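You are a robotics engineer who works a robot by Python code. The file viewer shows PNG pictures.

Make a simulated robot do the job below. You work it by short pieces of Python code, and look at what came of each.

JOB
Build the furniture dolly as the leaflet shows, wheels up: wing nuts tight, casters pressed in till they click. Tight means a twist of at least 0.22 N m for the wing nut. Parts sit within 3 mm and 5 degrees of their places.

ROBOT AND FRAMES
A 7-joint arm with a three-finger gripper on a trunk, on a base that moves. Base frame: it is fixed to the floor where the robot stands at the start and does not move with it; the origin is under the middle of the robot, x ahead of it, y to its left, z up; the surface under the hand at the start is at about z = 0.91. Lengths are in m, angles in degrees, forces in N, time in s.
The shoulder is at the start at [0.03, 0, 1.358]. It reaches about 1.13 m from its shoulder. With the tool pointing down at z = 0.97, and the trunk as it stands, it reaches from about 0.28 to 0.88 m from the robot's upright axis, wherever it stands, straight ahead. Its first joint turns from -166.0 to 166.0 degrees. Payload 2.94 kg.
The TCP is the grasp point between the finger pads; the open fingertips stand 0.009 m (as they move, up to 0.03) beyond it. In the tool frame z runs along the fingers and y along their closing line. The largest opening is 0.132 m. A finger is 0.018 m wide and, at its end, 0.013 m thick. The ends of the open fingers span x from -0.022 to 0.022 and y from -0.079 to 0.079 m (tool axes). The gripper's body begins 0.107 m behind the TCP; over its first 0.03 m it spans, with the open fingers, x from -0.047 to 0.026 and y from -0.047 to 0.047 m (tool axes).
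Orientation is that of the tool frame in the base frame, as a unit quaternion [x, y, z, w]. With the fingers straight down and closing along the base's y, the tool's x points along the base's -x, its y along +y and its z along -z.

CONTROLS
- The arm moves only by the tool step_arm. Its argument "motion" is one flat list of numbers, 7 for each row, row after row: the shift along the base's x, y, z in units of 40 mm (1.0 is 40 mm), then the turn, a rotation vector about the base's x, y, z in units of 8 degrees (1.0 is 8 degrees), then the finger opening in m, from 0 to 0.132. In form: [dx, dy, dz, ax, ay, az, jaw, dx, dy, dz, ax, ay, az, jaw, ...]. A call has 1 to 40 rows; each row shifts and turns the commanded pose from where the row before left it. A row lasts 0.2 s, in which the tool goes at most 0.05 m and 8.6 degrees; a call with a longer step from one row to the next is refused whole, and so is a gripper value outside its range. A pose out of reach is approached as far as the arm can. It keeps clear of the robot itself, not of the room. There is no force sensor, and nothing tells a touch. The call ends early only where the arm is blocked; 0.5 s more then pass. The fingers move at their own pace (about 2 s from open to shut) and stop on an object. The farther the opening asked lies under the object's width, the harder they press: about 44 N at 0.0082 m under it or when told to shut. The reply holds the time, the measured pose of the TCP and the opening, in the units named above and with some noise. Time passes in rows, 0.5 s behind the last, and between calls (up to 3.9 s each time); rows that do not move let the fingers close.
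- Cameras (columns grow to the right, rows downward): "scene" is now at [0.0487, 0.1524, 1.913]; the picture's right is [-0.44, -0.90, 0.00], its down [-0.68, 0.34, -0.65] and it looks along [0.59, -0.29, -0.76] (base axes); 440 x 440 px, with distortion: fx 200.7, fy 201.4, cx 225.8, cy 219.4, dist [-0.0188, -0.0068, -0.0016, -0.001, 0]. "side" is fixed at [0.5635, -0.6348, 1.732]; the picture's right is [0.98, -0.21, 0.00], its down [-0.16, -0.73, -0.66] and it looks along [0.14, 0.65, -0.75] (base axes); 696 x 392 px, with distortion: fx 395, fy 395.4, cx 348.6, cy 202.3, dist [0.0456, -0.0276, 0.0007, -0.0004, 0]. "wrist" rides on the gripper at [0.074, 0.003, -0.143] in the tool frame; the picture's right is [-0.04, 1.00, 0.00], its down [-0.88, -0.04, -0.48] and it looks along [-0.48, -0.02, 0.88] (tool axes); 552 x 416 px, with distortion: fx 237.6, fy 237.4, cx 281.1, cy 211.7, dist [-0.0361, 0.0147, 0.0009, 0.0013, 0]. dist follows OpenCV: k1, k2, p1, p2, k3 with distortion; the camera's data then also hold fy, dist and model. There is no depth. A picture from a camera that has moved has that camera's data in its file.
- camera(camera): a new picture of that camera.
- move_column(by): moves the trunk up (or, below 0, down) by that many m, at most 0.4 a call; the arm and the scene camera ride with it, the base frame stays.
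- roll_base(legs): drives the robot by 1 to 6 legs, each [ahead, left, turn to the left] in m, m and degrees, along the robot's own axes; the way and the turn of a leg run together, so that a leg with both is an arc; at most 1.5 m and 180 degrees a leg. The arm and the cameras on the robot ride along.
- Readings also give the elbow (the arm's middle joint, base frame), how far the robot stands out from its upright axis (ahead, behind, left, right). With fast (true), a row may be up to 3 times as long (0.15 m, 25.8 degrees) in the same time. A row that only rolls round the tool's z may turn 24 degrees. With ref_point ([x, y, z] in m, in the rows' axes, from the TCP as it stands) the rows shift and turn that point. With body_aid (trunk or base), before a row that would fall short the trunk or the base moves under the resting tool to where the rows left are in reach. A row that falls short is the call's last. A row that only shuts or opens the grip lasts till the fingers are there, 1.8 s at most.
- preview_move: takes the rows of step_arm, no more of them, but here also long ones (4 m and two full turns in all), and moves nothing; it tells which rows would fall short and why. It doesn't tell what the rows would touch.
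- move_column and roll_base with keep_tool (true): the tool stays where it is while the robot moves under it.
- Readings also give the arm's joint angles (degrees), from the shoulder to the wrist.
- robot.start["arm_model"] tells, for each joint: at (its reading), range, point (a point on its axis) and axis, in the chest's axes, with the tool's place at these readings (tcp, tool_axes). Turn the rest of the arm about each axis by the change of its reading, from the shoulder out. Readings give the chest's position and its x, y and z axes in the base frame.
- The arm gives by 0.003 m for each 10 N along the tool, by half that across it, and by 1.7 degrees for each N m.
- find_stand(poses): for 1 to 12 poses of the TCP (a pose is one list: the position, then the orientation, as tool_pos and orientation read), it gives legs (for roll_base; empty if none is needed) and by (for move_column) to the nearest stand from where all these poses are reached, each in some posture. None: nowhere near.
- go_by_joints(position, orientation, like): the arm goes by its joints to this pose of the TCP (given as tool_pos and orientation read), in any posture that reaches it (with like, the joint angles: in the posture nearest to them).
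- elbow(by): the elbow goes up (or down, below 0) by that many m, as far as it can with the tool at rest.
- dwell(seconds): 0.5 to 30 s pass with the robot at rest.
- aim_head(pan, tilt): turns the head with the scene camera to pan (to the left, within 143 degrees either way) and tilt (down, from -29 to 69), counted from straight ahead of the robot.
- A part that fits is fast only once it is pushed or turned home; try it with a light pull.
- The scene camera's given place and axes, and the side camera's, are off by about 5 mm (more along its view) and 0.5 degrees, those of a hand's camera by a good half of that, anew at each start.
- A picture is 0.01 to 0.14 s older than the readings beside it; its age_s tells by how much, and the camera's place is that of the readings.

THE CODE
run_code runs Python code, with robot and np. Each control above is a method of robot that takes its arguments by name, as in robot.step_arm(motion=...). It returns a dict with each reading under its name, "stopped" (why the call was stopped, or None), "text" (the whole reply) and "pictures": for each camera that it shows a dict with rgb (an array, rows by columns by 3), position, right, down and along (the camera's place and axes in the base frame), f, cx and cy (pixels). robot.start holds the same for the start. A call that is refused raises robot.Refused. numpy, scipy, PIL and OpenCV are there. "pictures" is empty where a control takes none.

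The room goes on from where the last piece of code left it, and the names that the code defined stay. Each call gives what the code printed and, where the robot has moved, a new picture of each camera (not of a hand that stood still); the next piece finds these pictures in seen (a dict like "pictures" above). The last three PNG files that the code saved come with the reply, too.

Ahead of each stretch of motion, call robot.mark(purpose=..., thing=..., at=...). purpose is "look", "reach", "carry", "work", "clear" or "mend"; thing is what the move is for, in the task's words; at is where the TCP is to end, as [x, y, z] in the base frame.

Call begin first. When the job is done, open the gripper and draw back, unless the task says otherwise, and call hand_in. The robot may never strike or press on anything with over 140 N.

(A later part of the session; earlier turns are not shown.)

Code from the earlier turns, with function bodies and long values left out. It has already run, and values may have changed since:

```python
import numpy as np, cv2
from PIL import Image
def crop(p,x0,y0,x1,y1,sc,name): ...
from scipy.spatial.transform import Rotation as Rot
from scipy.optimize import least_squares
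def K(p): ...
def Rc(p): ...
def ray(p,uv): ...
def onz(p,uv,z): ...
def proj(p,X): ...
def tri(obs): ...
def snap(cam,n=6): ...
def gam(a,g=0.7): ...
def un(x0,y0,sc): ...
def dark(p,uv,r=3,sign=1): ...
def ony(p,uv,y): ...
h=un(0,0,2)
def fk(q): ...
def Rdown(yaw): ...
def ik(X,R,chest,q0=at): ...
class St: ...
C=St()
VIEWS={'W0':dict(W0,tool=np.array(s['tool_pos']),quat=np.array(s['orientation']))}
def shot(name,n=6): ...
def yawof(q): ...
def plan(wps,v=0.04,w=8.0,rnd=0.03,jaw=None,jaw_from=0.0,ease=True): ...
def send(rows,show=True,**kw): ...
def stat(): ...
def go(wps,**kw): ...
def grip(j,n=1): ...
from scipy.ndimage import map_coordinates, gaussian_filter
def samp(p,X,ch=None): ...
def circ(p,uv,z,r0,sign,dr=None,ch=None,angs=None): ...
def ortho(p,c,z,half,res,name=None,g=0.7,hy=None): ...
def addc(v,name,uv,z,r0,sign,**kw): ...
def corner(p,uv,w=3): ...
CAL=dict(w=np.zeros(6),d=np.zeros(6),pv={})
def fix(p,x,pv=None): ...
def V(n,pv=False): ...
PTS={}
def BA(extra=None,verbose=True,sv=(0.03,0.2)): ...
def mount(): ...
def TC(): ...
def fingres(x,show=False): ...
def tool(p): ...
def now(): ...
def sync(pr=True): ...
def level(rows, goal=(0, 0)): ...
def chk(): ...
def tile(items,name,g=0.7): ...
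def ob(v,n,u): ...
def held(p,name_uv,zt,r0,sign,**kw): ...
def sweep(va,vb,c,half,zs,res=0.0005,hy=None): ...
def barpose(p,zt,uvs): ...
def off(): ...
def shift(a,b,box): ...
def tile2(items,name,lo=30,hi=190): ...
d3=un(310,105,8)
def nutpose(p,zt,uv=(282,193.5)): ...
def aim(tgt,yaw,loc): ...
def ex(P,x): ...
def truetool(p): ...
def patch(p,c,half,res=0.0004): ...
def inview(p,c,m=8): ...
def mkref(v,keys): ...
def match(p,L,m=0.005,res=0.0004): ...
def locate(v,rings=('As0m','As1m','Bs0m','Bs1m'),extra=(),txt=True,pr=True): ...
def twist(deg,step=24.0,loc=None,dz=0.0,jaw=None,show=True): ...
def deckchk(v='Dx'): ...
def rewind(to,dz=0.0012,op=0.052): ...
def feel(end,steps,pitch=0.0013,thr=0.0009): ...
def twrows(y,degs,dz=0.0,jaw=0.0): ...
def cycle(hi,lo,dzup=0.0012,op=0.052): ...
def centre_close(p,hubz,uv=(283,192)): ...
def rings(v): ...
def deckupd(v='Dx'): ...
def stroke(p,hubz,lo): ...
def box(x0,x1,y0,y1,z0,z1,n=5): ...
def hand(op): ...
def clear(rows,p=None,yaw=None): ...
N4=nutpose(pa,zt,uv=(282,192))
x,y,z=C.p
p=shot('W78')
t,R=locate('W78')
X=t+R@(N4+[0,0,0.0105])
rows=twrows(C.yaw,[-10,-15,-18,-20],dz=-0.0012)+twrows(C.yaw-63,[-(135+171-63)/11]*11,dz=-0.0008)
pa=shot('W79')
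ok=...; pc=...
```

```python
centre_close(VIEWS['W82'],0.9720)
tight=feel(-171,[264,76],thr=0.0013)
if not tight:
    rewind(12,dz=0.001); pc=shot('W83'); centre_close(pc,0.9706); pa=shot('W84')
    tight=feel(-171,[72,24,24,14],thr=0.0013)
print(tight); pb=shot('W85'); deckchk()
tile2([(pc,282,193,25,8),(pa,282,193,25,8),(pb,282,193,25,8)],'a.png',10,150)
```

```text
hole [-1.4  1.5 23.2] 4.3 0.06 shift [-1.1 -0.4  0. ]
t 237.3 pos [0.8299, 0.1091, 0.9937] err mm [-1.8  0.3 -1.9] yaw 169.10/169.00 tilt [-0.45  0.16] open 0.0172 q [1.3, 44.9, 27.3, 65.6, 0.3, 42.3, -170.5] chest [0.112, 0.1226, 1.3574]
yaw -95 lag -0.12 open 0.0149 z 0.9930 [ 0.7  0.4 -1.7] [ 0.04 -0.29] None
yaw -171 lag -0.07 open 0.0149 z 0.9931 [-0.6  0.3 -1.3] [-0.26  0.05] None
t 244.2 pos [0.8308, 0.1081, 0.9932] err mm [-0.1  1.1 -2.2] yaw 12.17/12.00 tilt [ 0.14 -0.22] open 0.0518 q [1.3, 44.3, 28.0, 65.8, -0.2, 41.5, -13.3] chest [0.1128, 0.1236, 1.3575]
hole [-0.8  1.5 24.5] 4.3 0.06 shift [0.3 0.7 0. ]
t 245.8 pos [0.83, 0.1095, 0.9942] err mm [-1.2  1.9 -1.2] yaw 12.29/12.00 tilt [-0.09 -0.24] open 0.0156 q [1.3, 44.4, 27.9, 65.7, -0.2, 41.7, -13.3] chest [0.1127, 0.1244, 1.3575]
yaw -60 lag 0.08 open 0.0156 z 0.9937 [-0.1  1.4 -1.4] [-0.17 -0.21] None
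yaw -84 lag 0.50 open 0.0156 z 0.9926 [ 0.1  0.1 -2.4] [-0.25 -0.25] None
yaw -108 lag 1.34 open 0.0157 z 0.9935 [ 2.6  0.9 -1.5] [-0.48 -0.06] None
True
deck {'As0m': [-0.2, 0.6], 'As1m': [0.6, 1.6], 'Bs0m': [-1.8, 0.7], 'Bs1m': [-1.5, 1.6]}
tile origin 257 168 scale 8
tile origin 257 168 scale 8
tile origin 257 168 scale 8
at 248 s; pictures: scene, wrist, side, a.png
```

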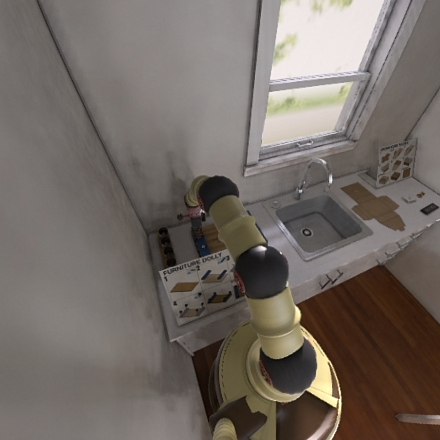

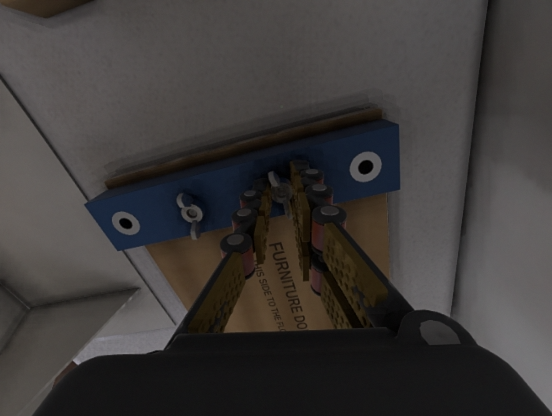

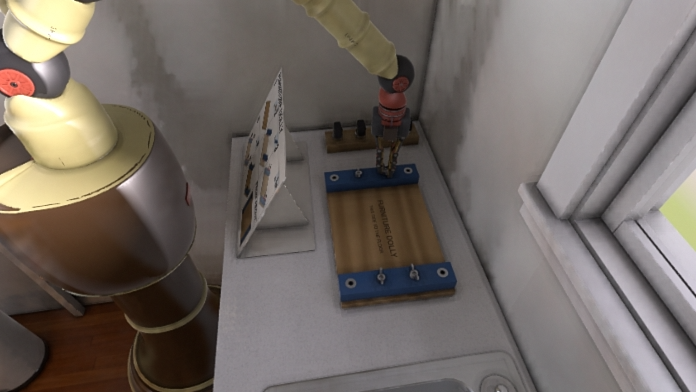

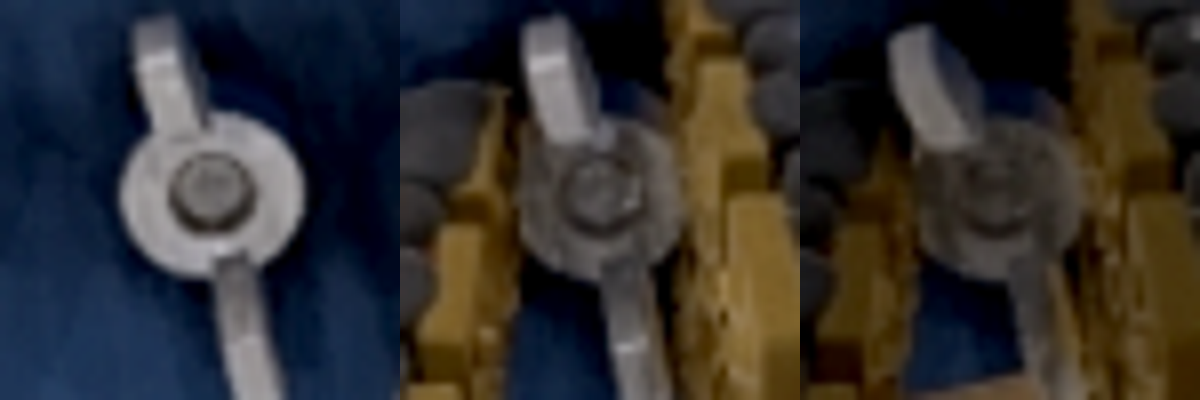

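```python
for v in('W17','W18','W16','W80','W82','W77','W63'):
    if v in('W80','W82','W77','W63'): continue
    pass
crop(gam(VIEWS['W16']['rgb'],0.5),360,20,552,300,4,'a.png')
crop(gam(VIEWS['W80']['rgb'],0.5),0,140,192,360,5,'b.png')
crop(gam(VIEWS['W18']['rgb'],0.5),400,30,552,340,3.6,'c.png')
```

```text
at 248 s; pictures: a.png, b.png, c.png
```

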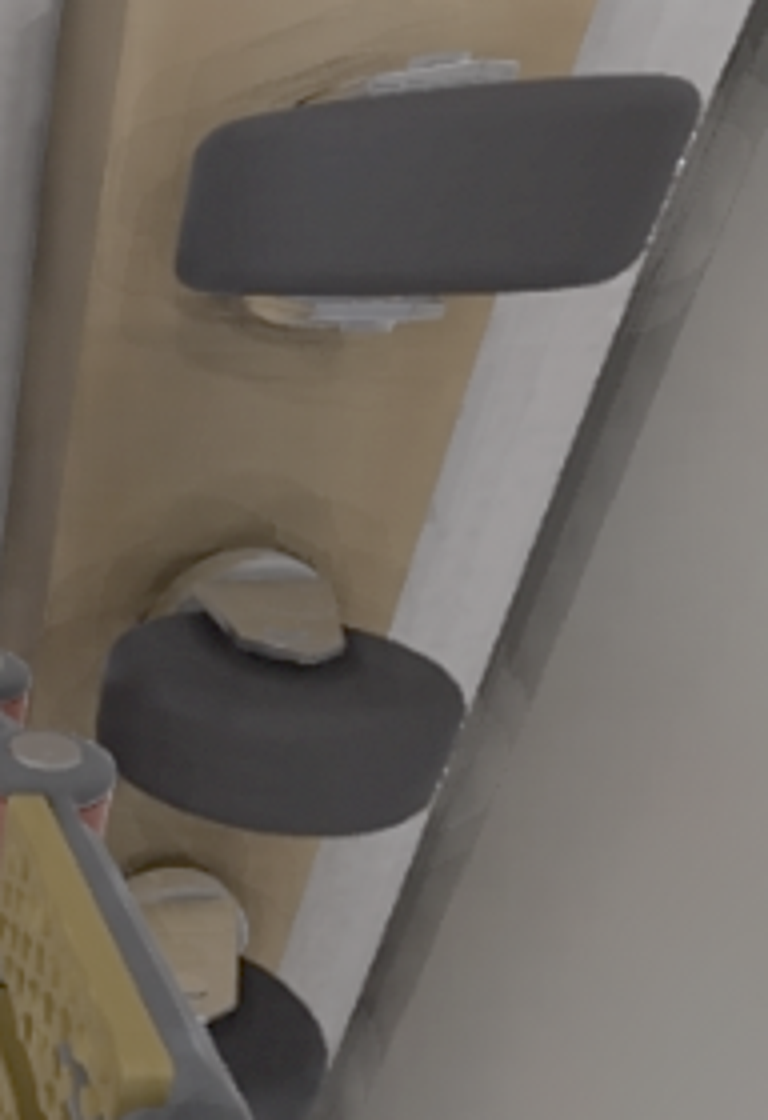

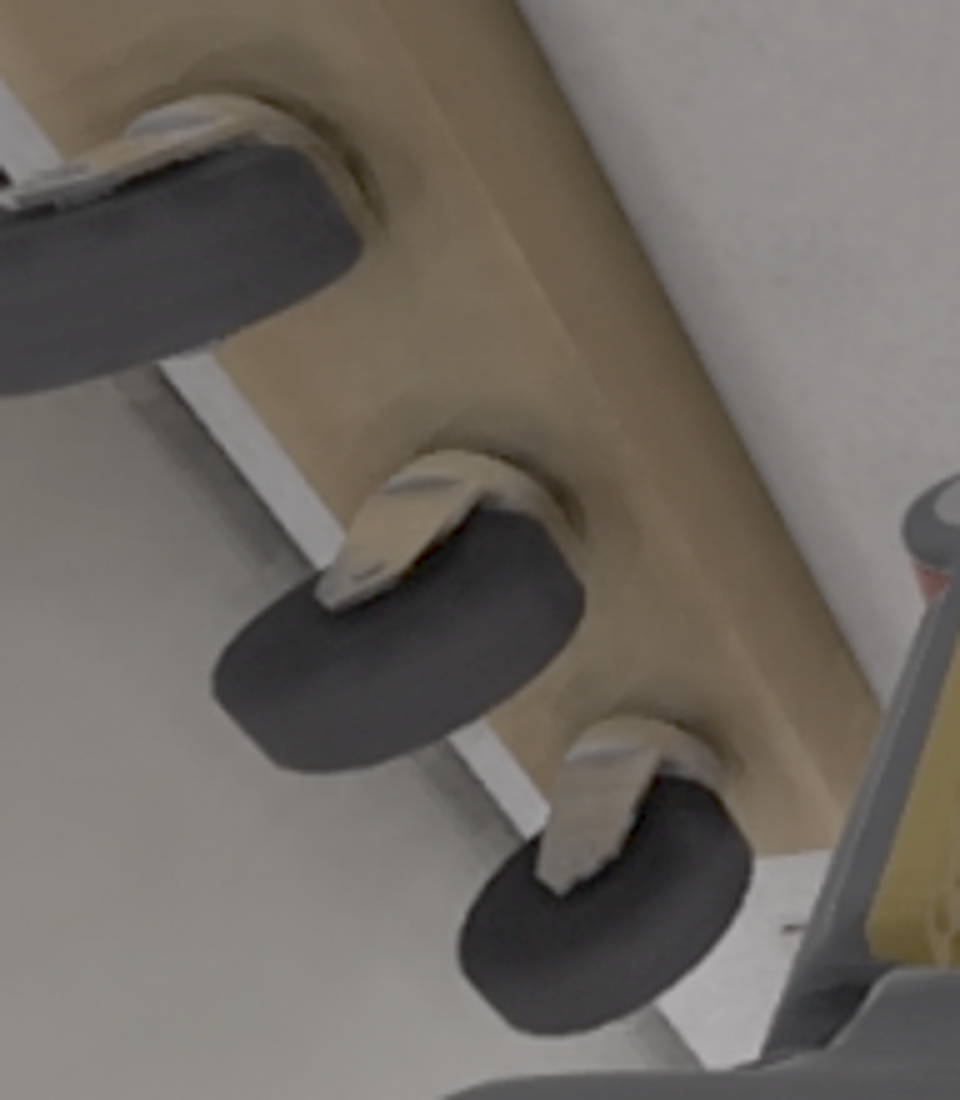

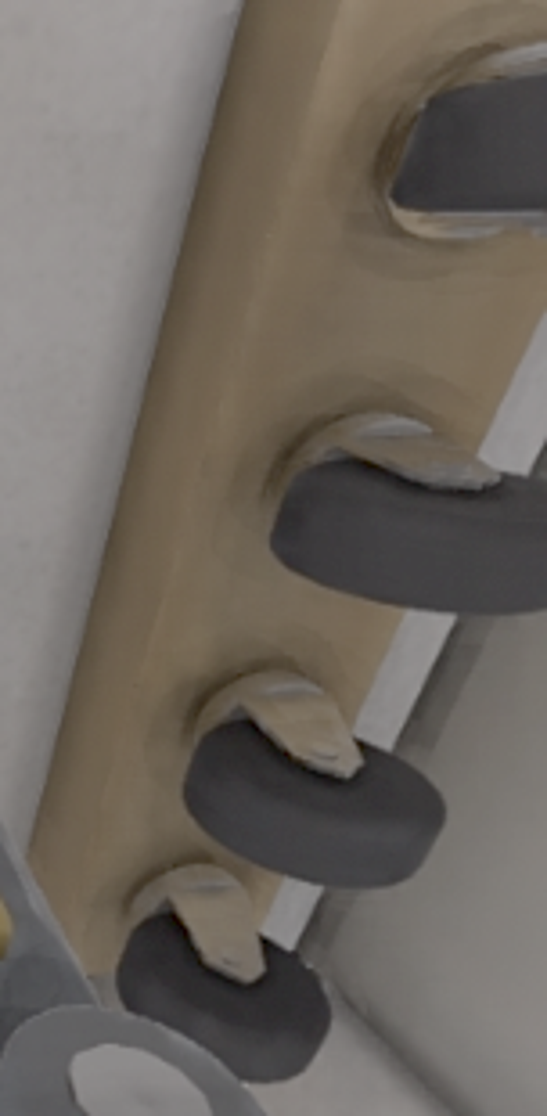

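```python
from scipy.spatial import ConvexHull
def wheelpts(c,yaw,R,T,rr=0.003,n=72,tilt=0.0):
    th=np.linspace(0,2*np.pi,n,endpoint=False); P=[]
    for a in np.linspace(0,np.pi/2,4):
        r=R-rr+rr*np.cos(a); x=T/2-rr+rr*np.sin(a)
        for sg in(-1,1): P.append(np.c_[np.full(n,sg*x),r*np.cos(th),r*np.sin(th)])
    return np.vstack(P)@Rot.from_euler('yz',[tilt,yaw],degrees=True).as_matrix().T+c
def sil_obs(p,P3,w=4.0,n=72,ymax=328,thr=6):
    uv=proj(p,P3); g=gaussian_filter(p['rgb'].astype(float).mean(2),0.4); out=[]
    hull=uv[ConvexHull(uv).vertices]; hull=np.vstack([hull,hull[:1]]); seg=np.linalg.norm(np.diff(hull,axis=0),axis=1); L=np.r_[0,np.cumsum(seg)]; cen=hull.mean(0)
    for s_ in np.linspace(0,L[-1],n,endpoint=False):
        i=np.searchsorted(L,s_,side='right')-1; d=(hull[i+1]-hull[i])/seg[i]; q=hull[i]+d*(s_-L[i]); nn=np.array([d[1],-d[0]]); nn*=np.sign(nn@(q-cen))
        if not(w+1<q[0]<p['rgb'].shape[1]-w-2 and w+1<q[1]<ymax): continue
        ts=np.linspace(-w,w,int(w*8)+1); v=map_coordinates(g,[q[1]+ts*nn[1],q[0]+ts*nn[0]],order=1); gr=np.gradient(v,ts); k=gr.argmax()
        if gr[k]<thr or k<2 or k>len(ts)-3 or v[:max(k-5,1)].mean()>42: continue
        ww=np.clip(gr-0.5*gr[k],0,None)*(np.abs(ts-ts[k])<1.5); out.append((q+nn*(ww@ts)/ww.sum(),nn))
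    return out
def sil_res(p,P3,obs):
    uv=proj(p,P3); N=np.array([n for q,n in obs]);Q=np.array([q for q,n in obs]); return (uv@N.T).max(0)-(Q*N).sum(1)
for v in('W80','W82','W66','W68'): 
    if v not in CAL['pv']: CAL['pv'][v]=np.zeros(6)
WV={'W13':[0,1],'W14':[0,1],'W16':[0,1],'W17':[1,2,3],'W18':[1,2,3],'W80':[0,1,2],'W66':[0,1],'W62':[1,2],'W63':[1,2],'W76':[2,3],'W77':[2,3]}
WC=np.array([[0.736,0.2945,0.993,-4],[0.806,0.289,0.993,-4],[0.876,0.284,0.993,-4],[0.946,0.279,0.993,-4]]); RT=np.array([0.025,0.018])
for it,w in enumerate((9,7,4,2.5,2.5)):
    O=[(v,i,sil_obs(V(v,True),wheelpts(WC[i,:3],WC[i,3],*RT),w=w)) for v,l in WV.items() for i in l]; O=[o for o in O if len(o[2])>8]
    cams={v:V(v,True) for v in WV}
    def f(x):
        W=x[:16].reshape(4,4)*[.001,.001,.001,1]; return np.concatenate([sil_res(cams[v],wheelpts(W[i,:3],W[i,3],*(x[16:]/1000)),ob_) for v,i,ob_ in O]+[(W[:,2]-W[:,2].mean())*5000])
    o=least_squares(f,np.r_[(WC/[.001,.001,.001,1]).ravel(),RT*1000],loss='cauchy',f_scale=1.0 if it>1 else 2.5,diff_step=None,x_scale=1)
    WC=o.x[:16].reshape(4,4)*[.001,.001,.001,1]; RT=o.x[16:]/1000
print(WC.round(4),RT.round(4),np.median(np.abs(o.fun)))
def overlay(p,sets,boxx,sc,g=0.5):
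    x0,y0,x1,y1=boxx; im=np.array(Image.fromarray(gam(p['rgb'],g)).crop(boxx).resize((int((x1-x0)*sc),int((y1-y0)*sc)),Image.BICUBIC))
    for P3,col,hl in sets:
        uv=(proj(p,P3)+.5-[x0,y0])*sc-.5
        if hl: uv=uv[ConvexHull(uv).vertices]
        cv2.polylines(im,[(uv*16).astype(np.int32)],True,col,1,cv2.LINE_AA,4)
    return im
def ring(c,r): th=np.linspace(0,2*np.pi,48); return np.array(c)+np.c_[r*np.cos(th),r*np.sin(th),0*th]
def sets(zf=0.948,tr=0.012,rf=0.017):
    S=[]
    for w in WC:
        e=Rdown(w[3])[:,1]; S+=[(wheelpts(w[:3],w[3],*RT),(255,0,0),True),(ring(np.r_[(w[:3]+tr*e)[:2],zf],rf),(0,255,0),False)]
    return S
Image.fromarray(overlay(V('W16',True),sets(),(360,20,552,300),4)).save('a.png')
Image.fromarray(overlay(V('W80',True),sets(),(0,140,192,360),5)).save('b.png')
Image.fromarray(overlay(V('W77',True),sets(),(0,160,280,350),4.5)).save('c.png')
```

```text
[[ 0.7368  0.3008  0.9772 -3.3749]
 [ 0.8085  0.296   0.9771 -5.0801]
 [ 0.8804  0.2921  0.976  -4.2092]
 [ 0.9527  0.2875  0.9758 -4.2361]] [0.0248 0.0196] 0.33388527683452196
at 248 s; pictures: a.png, b.png, c.png
```

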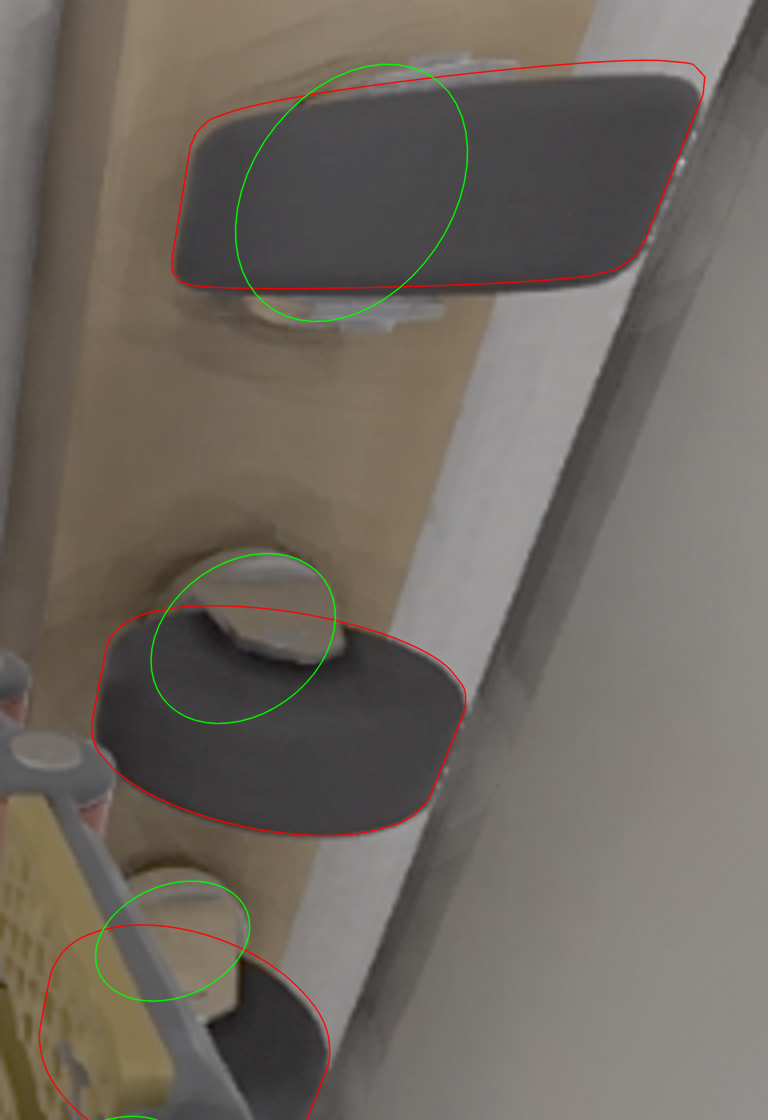

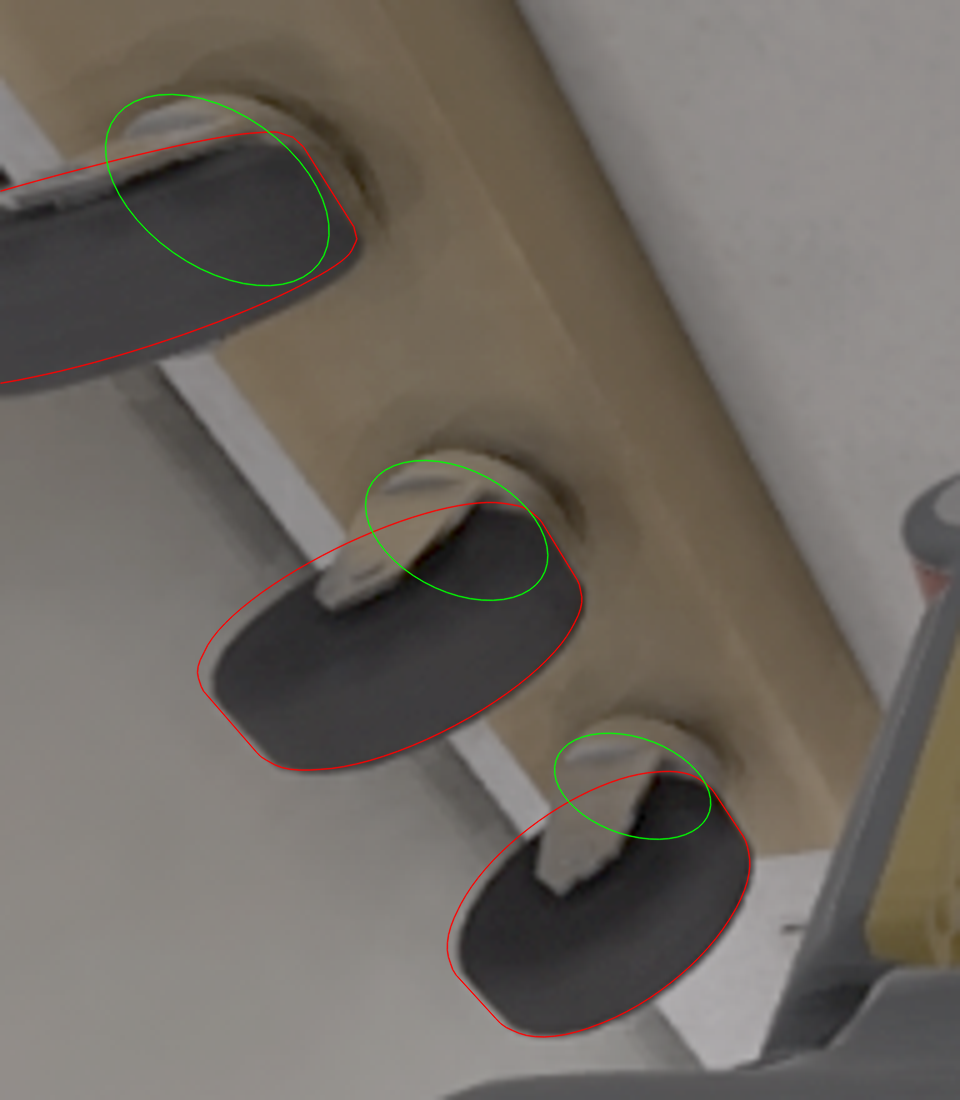

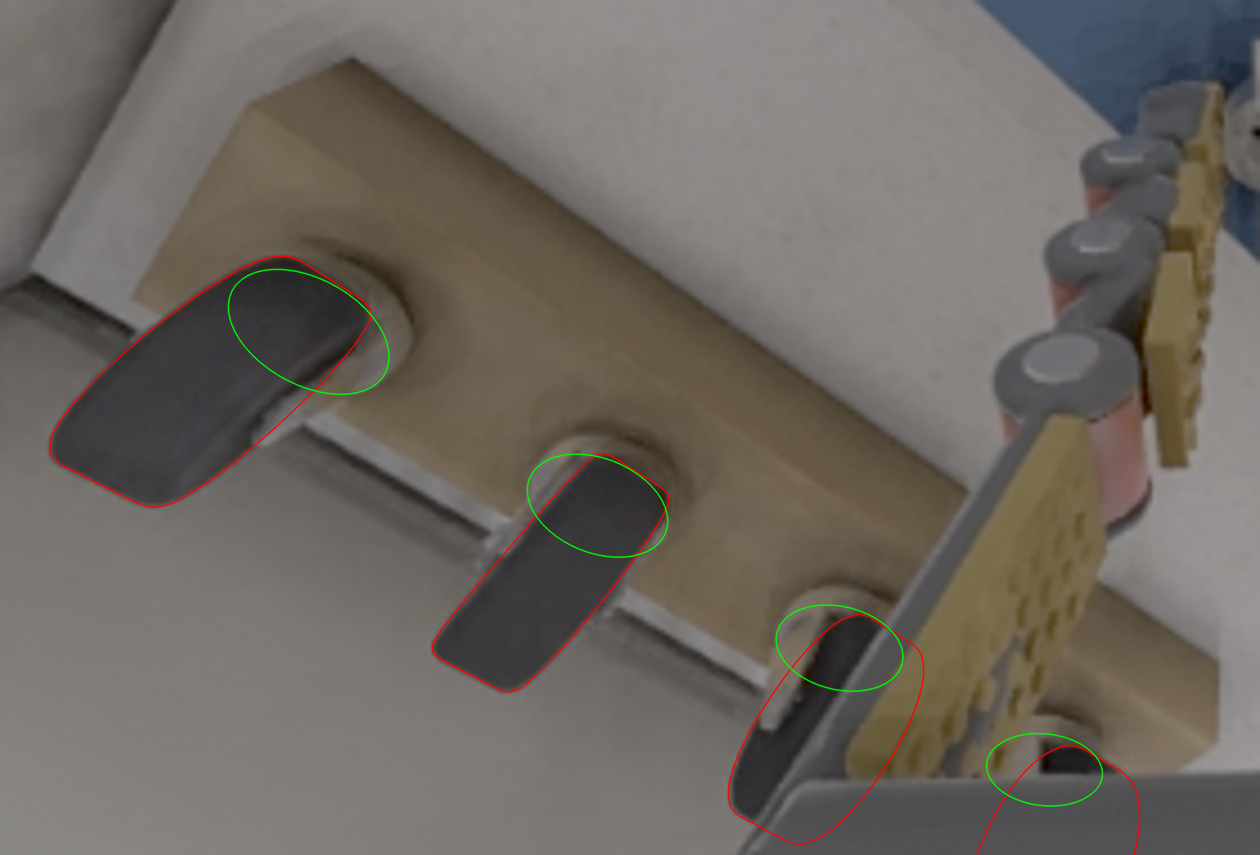

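```python
u80=un(0,140,5);u77=un(0,160,4.5);u16=un(360,20,4);u18=un(400,30,3.6)
FO=[('W80',2,[u80(*a) for a in[(200,95),(260,102),(320,135),(360,185),(378,220)]]),('W80',1,[u80(*a) for a in[(445,450),(490,458),(540,487),(570,520)]]),('W80',0,[u80(*a) for a in[(625,717),(670,722),(705,743),(725,770)]]),
('W77',3,[u77(*a) for a in[(320,250),(365,265),(400,292),(412,325),(405,355)]]),('W77',2,[u77(*a) for a in[(575,435),(620,437),(660,458),(678,485)]]),('W77',1,[u77(*a) for a in[(820,587),(860,588),(885,600)]]),
('W16',1,[u16(*a) for a in[(150,610),(185,570),(230,550),(275,548)]]),
('W18',0,[u18(*a) for a in[(388,190),(395,150),(425,105),(470,68),(510,48)]]),('W18',1,[u18(*a) for a in[(280,480),(300,445),(335,420),(375,413)]]),('W18',2,[u18(*a) for a in[(197,725),(215,695),(245,675),(285,672)]]),('W18',3,[u18(*a) for a in[(133,905),(150,880),(185,866),(215,866)]])]
cams={v:V(v,True) for v in('W80','W77','W16','W18')}
def f(x):
    res=[]
    for v,i,l in FO:
        c=x[:2]+i*x[2:4]
        res+=[np.linalg.norm(onz(cams[v],u,x[4]/1000)[:2]*1000-c)-x[5] for u in l]
    return np.r_[res,(x[5]-17)/1.0]
o=least_squares(f,[737,313,72,-5,940,17]); print(o.x.round(1),np.abs(o.fun).mean().round(2),np.sqrt(np.diag(np.linalg.inv(o.jac.T@o.jac))).round(1)*0.5)
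FL=np.array([(o.x[:2]+i*o.x[2:4])/1000 for i in range(4)]); print(FL.round(4),((FL-WC[:,:2])*1000).round(1))
print('rack corner',tri([(cams['W77'],u77(250,103)),(V('D3'),d3(868,248))]),'far wall',[onz(cams['W77'],u77(*a),0.911).round(3) for a in[(170,0),(35,272),(480,535),(760,690)]])
ch=np.array(C.last['chest position'])
for X in([0.9535,0.298,0.975],[0.9535,0.298,1.05],[0.871,-0.226,1.0],[0.871,-0.226,1.06]):
    q,e=ik(np.array(X),Rdown(86),ch,np.array(C.last['joint angles'])*[1,1,1,1,1,1,0]); print(q.round(0),round(e,4),np.linalg.norm(fk(q)[2][5]-fk(q)[2][1]).round(3))
```

```text
[736.3 313.5  72.1  -5.2 940.4  16.1] 0.65 [0.25 0.35 0.15 0.1  0.4  0.2 ]
[[0.7363 0.3135]
 [0.8084 0.3083]
 [0.8805 0.3031]
 [0.9526 0.2978]] [[-0.5 12.7]
 [-0.1 12.3]
 [ 0.1 10.9]
 [-0.1 10.3]]
rack corner (array([0.96602455, 0.2203869 , 0.97807321]), [0.0007, 0.0007]) far wall [array([1.022, 0.272, 0.911]), array([1.027, 0.373, 0.911]), array([0.903, 0.385, 0.911]), array([0.805, 0.39 , 0.911])]
[-12.  77.   7.  33.   0.  63. -74.] 0.0 0.84
[-12.  70.   8.  36.   0.  67. -74.] 0.0 0.833
[  26.   68.   12.   40.   -0.   60. -112.] 0.0 0.817
[  26.   63.   12.   42.   -0.   63. -112.] 0.0 0.812
at 248 s; pictures: none, as the robot has not moved
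```

```python
x,y,z=C.p
robot.mark(purpose='clear',thing='fourth wing nut',at=[x,y,1.04])
grip(0.034,1); p=shot('W86')
YC=85.8; EC=Rdown(YC)[:,0]   # tool x (toward the camera), along the trail
g=FL[0]+0.006*EC[:2]; print(EC,g)
robot.mark(purpose='reach',thing='first caster',at=[g[0],g[1],0.979])
send(plan([(x,y,1.03,C.yaw)],v=0.02,ease=False)+[],show=False) if 0 else None
rows=plan([(x,y,1.035,C.yaw+8),(0.81,0.16,1.06,-40),(g[0]+0.012,g[1]-0.03,1.06,YC-12),(g[0],g[1],1.045,YC)],v=0.025,w=8.5,rnd=0.03,jaw=0.052,jaw_from=0.3)
print(len(rows),min(clear(rows)))
send(rows); chk(); p=shot('W87')
Image.fromarray(gam(p['rgb'],0.55)).resize((1104,832),Image.BICUBIC).save('a.png')
deckupd()
```

```text
t 249.2 pos [0.8308, 0.1107, 0.9936] err mm [ 0.2  1.5 -1.3] yaw -108.14/-108.00 tilt [-0.3  -0.36] open 0.0338 q [1.1, 44.4, 28.1, 65.6, -0.5, 41.8, 107.5] chest [0.1119, 0.1239, 1.3571]
[-0.0732382  -0.99731448  0.        ] [0.73586738 0.30754403]
25 100
t 254.7 pos [0.7355, 0.3094, 1.0432] err mm [-0.4  1.9 -1.8] yaw 85.87/85.80 tilt [ 0.07 -0.25] open 0.0515 q [-17.1, 30.9, 32.2, 78.5, -0.3, 38.1, -68.4] chest [0.1116, 0.1251, 1.3562]
true [0.7362 0.3085 1.0443] off mm [ 0.4  1.  -0.7] yaw 85.75 (-0.05) tilt [ 0.06 -0.23]
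deck ['As0m', 'As1m', 'Bs0m', 'Bs1m'] turn -0.06 shift [-2.9  0.2] res [[0.1, -0.1], [-0.2, -0.2], [-0.1, 0.1], [0.1, 0.2]]
at 255 s; pictures: scene, wrist, side, a.png
```

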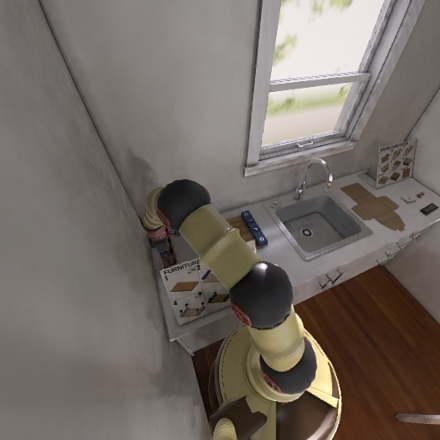

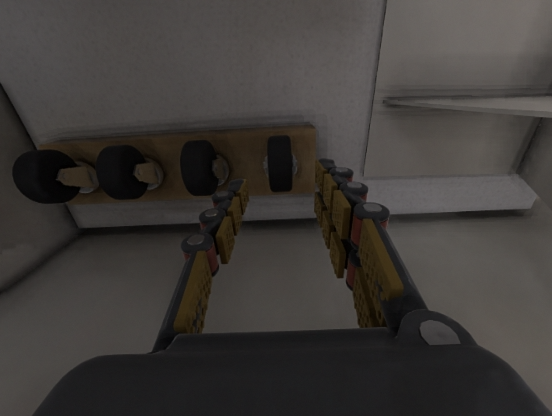

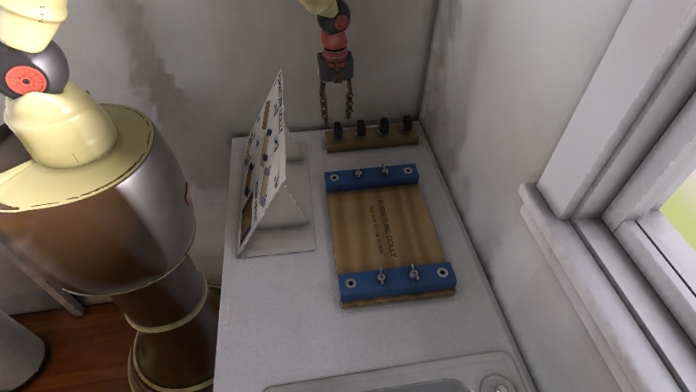

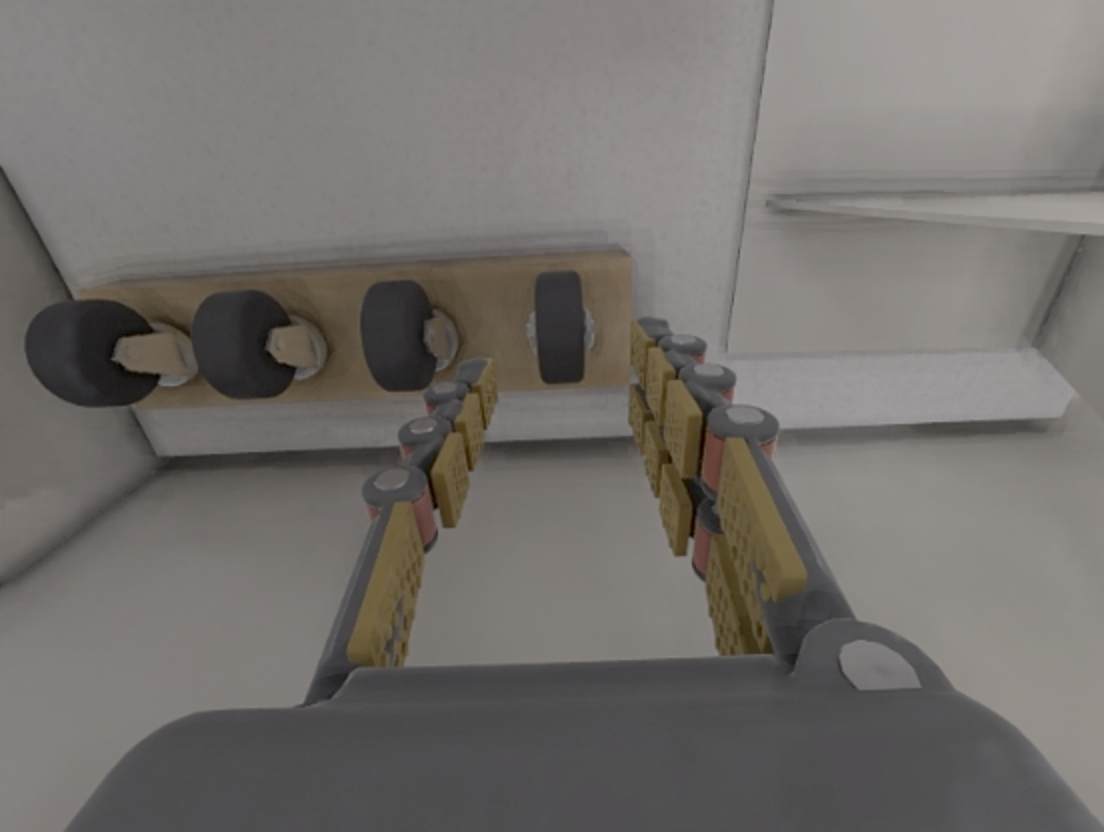

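```python
VIEWS['W87']['rgb']=snap('wrist',12)['rgb']; P87=V('W87')
def fitwheel(p,c,yaw,free=(0,1,2,3),R=0.0248,T=0.019,thr=2.0,ws=(5,3,2,2),prior=(3,3,3,4)):
    x0=np.r_[np.array(c)*1000,yaw]; x=x0.copy()
    for w in ws:
        ob_=sil_obs(p,wheelpts(x[:3]/1000,x[3],R,T),w=w,thr=thr)
        def f(a): return np.r_[sil_res(p,wheelpts(a[:3]/1000,a[3],R,T),ob_)/0.5,(a-x0)/np.array(prior)]
        o=least_squares(f,x,loss='cauchy',f_scale=1.0); x=o.x
    return x[:3]/1000,x[3],len(ob_),float(np.median(np.abs(o.fun[:-4])))*0.5
for i in range(4):
    c,y_,n_,e=fitwheel(P87,WC[i,:3],WC[i,3],prior=(3,3,0.3,4)); print(i,c.round(4),round(y_,1),n_,round(e,2),((c-WC[i,:3])*1000).round(1))
S=[(wheelpts(w[:3],w[3],*RT),(255,0,0),True) for w in WC]+[(ring(np.r_[f_,z_],0.0165),col,False) for f_ in FL for z_,col in((0.940,(0,255,0)),(0.946,(0,200,255)))]
q=dict(P87); q['rgb']=np.clip(P87['rgb'].astype(float)*2,0,255).astype(np.uint8)
Image.fromarray(np.vstack([overlay(q,S,(10,120,320,215),4.5,0.6),overlay(q,[],(10,120,320,215),4.5,0.6)])).save('a.png')
print('wall',[onz(P87,h(*u),0.911).round(3) for u in[(0,168),(158,456),(600,440)]])
```

```text
0 [0.7362 0.3    0.9774] -3.9 70 0.22 [-0.6 -0.8  0.1]
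1 [0.8081 0.2953 0.9771] -4.1 66 0.14 [-0.4 -0.7 -0. ]
2 [0.8807 0.2906 0.9761] -3.9 64 0.11 [ 0.3 -1.5  0.1]
3 [0.953  0.2856 0.976 ] -4.3 63 0.12 [ 0.3 -1.9  0.3]
wall [array([1.015, 0.2  , 0.911]), array([1.026, 0.375, 0.911]), array([0.721, 0.399, 0.911])]
at 255 s; pictures: a.png
```

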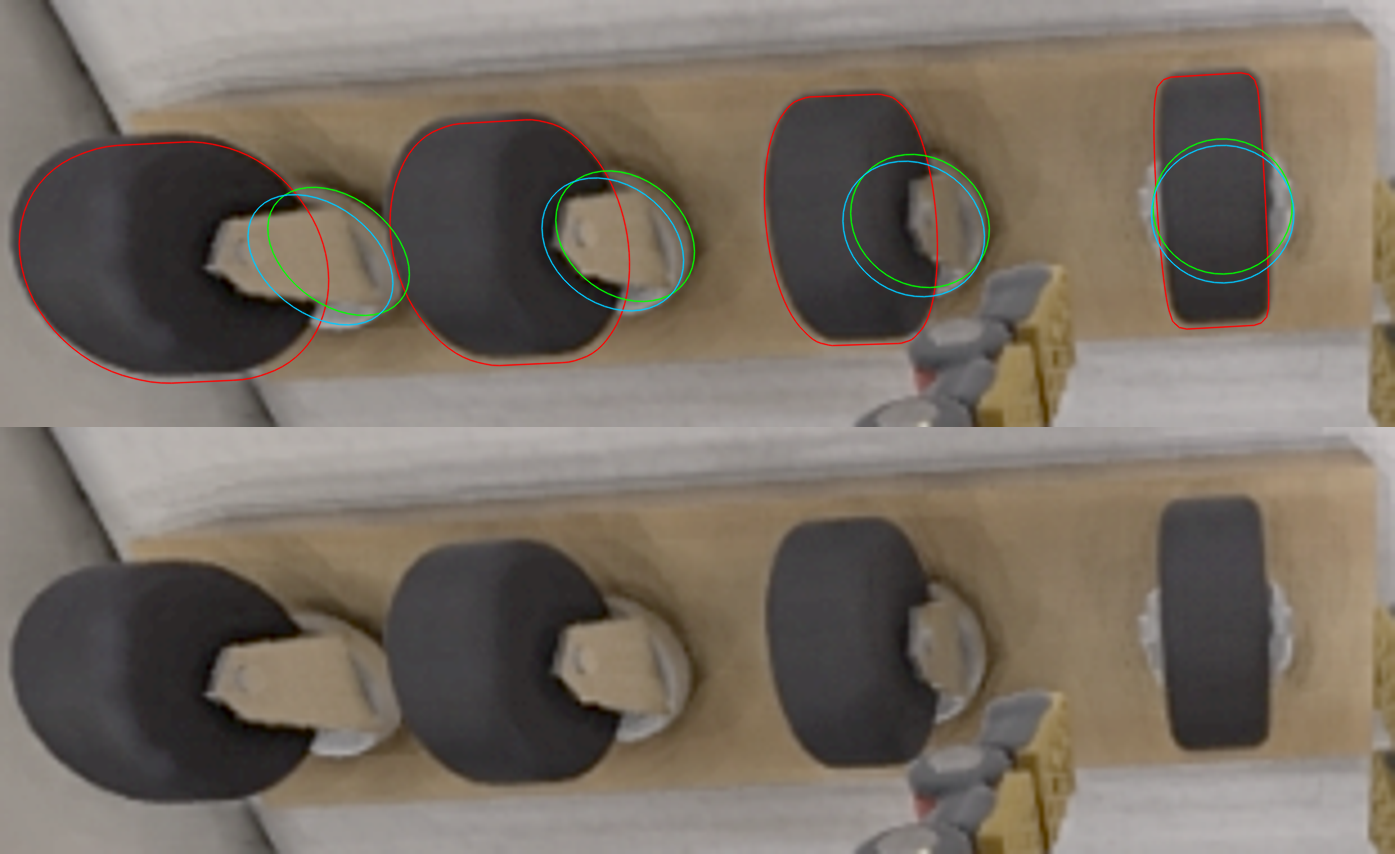

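```python
x,y,z=C.p
go([(x+0.0004,y-0.0016,1.01,C.yaw),(x+0.0004,y-0.0016,0.982,C.yaw)],v=0.022,jaw=0.048); chk(); pa=shot('W88',10)
grip(0.0,1); chk(); pb=shot('W89',10)
tile2([(pa,282,200,70,4),(pb,282,200,70,4)],'a.png',0,100)
for v in('W88','W89'):
    c,y_,n_,e=fitwheel(V(v),[0.7362,0.300,0.9772],-4,prior=(3,3,0.3,4)); t,R=truetool(V(v)); print(c.round(4),round(y_,1),n_,round(e,2),'in tool',(R.T@(c-t)*1000).round(1))
```

```text
t 255.8 pos [0.7364, 0.3067, 0.9809] err mm [ 0.1  0.8 -1.1] yaw 85.87/85.80 tilt [0.08 0.08] open 0.0478 q [-16.8, 36.4, 34.0, 75.9, 0.1, 33.2, -69.1] chest [0.112, 0.125, 1.3562]
true [0.7357 0.3059 0.9808] off mm [-0.6 -0.  -1.2] yaw 85.80 (0.00) tilt [0.09 0.01]
t 257.1 pos [0.7359, 0.3065, 0.9819] err mm [-0.4  0.6 -0.1] yaw 85.87/85.80 tilt [0. 0.] open 0.0267 q [-16.8, 36.4, 33.9, 75.9, 0.0, 33.4, -69.0] chest [0.1115, 0.1248, 1.3562]
true [0.7345 0.3058 0.9811] off mm [-1.8 -0.2 -0.9] yaw 85.95 (0.15) tilt [-0.05 -0.1 ]
tile origin 212 130 scale 4
tile origin 212 130 scale 4
[0.7362 0.3003 0.9774] -4.0 67 0.31 in tool [ 5.5 -0.9  3.4]
[0.7344 0.3002 0.9772] -3.7 67 0.37 in tool [ 5.6 -0.3  3.9]
at 257 s; pictures: scene, wrist, side, a.png
```

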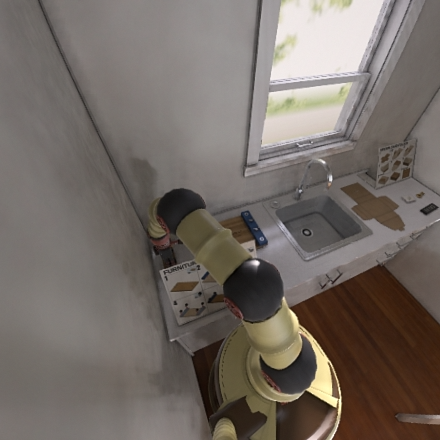

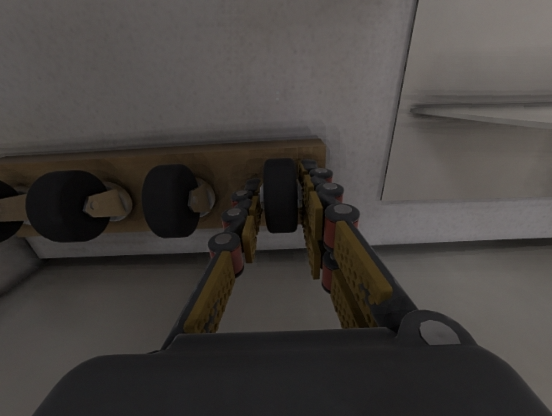

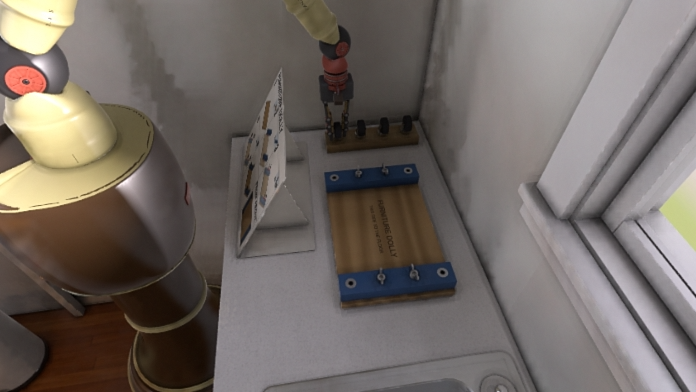

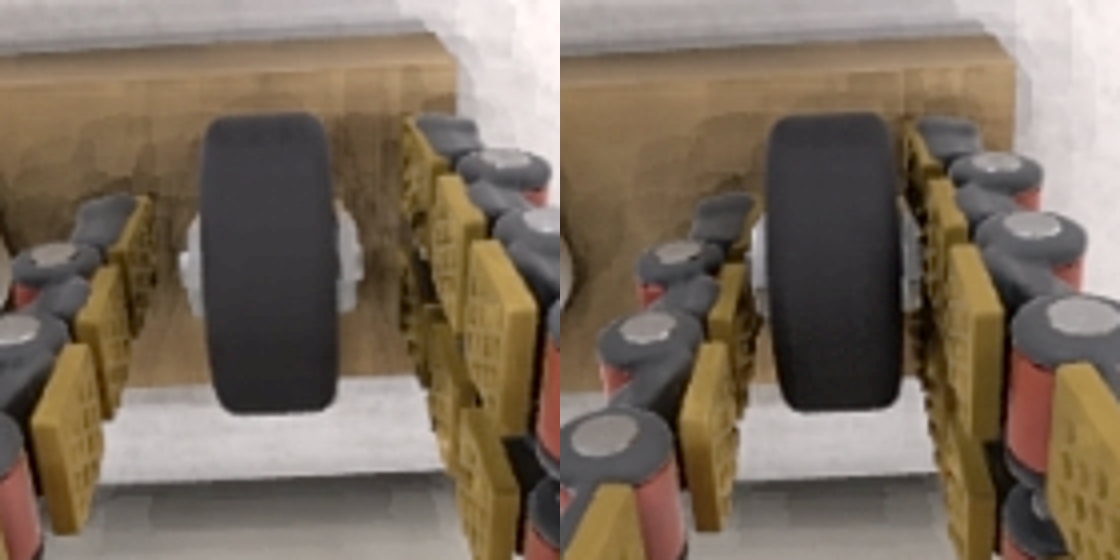

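```python
robot.mark(purpose='carry',thing='first caster to the near socket of the first bar',at=[0.664,-0.214,1.0])
x,y,z=C.p
go([(x-0.0,y,1.035,C.yaw)],v=0.015); chk(); p=shot('W90',10)
def inhand(p,c0=(0.0056,-0.0003,0.0039)):
    # wheel in the tool frame; its axle runs along the tool's y
    q=TC(); q['rgb']=p['rgb']
    c,y_,n_,e=fitwheel(q,c0,90,prior=(3,3,0.7,4)); print('wheel in tool',(c*1000).round(2),round(y_-90,1),n_,round(e,2)); return c
inhand(VIEWS['W89']); inhand(p)
VIEWS['D6']=snap('side',10)
tile2([(VIEWS['D6'],338,125,25,12),(p,282,200,75,4)],'a.png',0,100)
```

```text
t 258.6 pos [0.7376, 0.3075, 1.032] err mm [ 1.3  1.6 -3. ] yaw 86.03/85.80 tilt [-0.08 -0.08] open 0.0267 q [-16.8, 32.7, 31.1, 78.9, 0.0, 37.0, -69.0] chest [0.1115, 0.1247, 1.3561]
true [0.7371 0.3061 1.0318] off mm [ 0.8  0.1 -3.2] yaw 85.83 (0.03) tilt [ 0.04 -0.18]
wheel in tool [ 5.55 -0.25  3.92] -0.4 67 0.36
wheel in tool [ 5.86 -0.19  3.35] -0.1 72 0.4
tile origin 313 100 scale 12
tile origin 207 125 scale 4
at 259 s; pictures: scene, wrist, side, a.png
```

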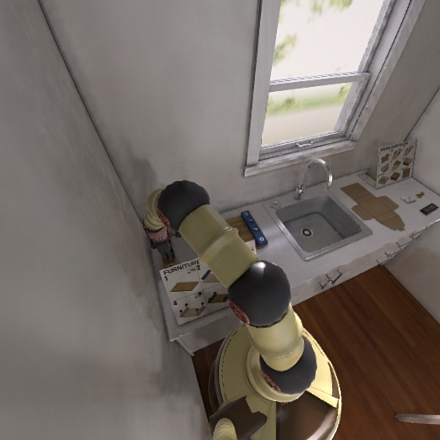

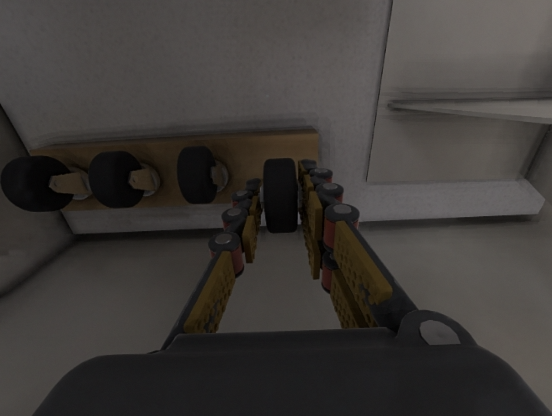

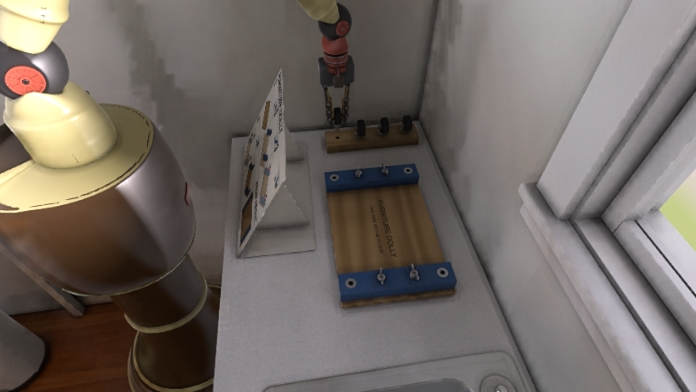

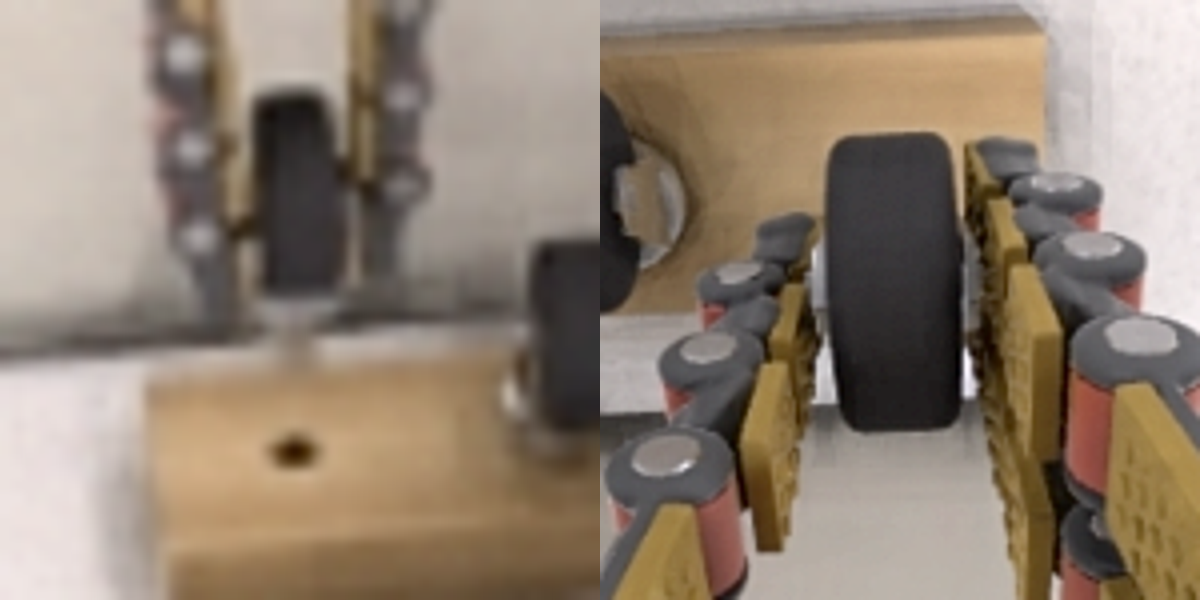

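```python
print('rack hole',onz(V('D6'),dark(VIEWS['D6'],(336.9,137.2),3),0.9405).round(4))
STEM=np.array([-0.0069,-0.0002,0.065])
YD=85.4
tx,ty=aim(PTS['As0m'],YD,STEM); print(tx,ty)
x,y,z=C.p
rows=plan([(x-0.002,y-0.03,1.07,C.yaw),(tx+0.003,ty+0.03,1.07,YD),(tx,ty,1.038,YD)],v=0.035,rnd=0.03)
print(min(clear(rows))); send(rows); chk(); p=shot('W91',10); inhand(p)
t,R=locate('W91'); X=t+R@STEM; print(((PTS['As0m']-X)*1000).round(1))
VIEWS['D7']=snap('side',10)
tile2([(VIEWS['D7'],352,270,30,12)],'a.png',0,150)
Image.fromarray(gam(p['rgb'],0.6)).resize((1104,832),Image.BICUBIC).save('b.png')
```

```text
rack hole [0.7366 0.3093 0.9405]
0.6626027999412051 -0.21497735972487575
73
t 263.1 pos [0.6637, -0.2163, 1.0335] err mm [ 1.1 -1.3 -4.5] yaw 85.38/85.40 tilt [-0.07  0.25] open 0.0267 q [32.9, 32.3, 31.5, 78.8, 0.4, 37.1, -118.5] chest [0.1122, 0.1209, 1.3575]
true [ 0.6631 -0.2162  1.034 ] off mm [ 0.5 -1.2 -4. ] yaw 85.48 (0.08) tilt [0.09 0.11]
wheel in tool [ 5.63 -0.16  3.7 ] -0.1 72 0.37
W91 fix [-0.02  0.03 -0.05 -0.27 -0.89 -0.35] {'As1m': [0.0, -0.1], 'txt0': [-0.2, 0.9]} tool [ 0.6628 -0.2171  1.0337] off [ 0.2 -2.1 -4.3] tilt [0.06 0.1 ]
[-0.2  2.  -9.4]
tile origin 322 240 scale 12
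at 263 s; pictures: scene, wrist, side, a.png, b.png
```

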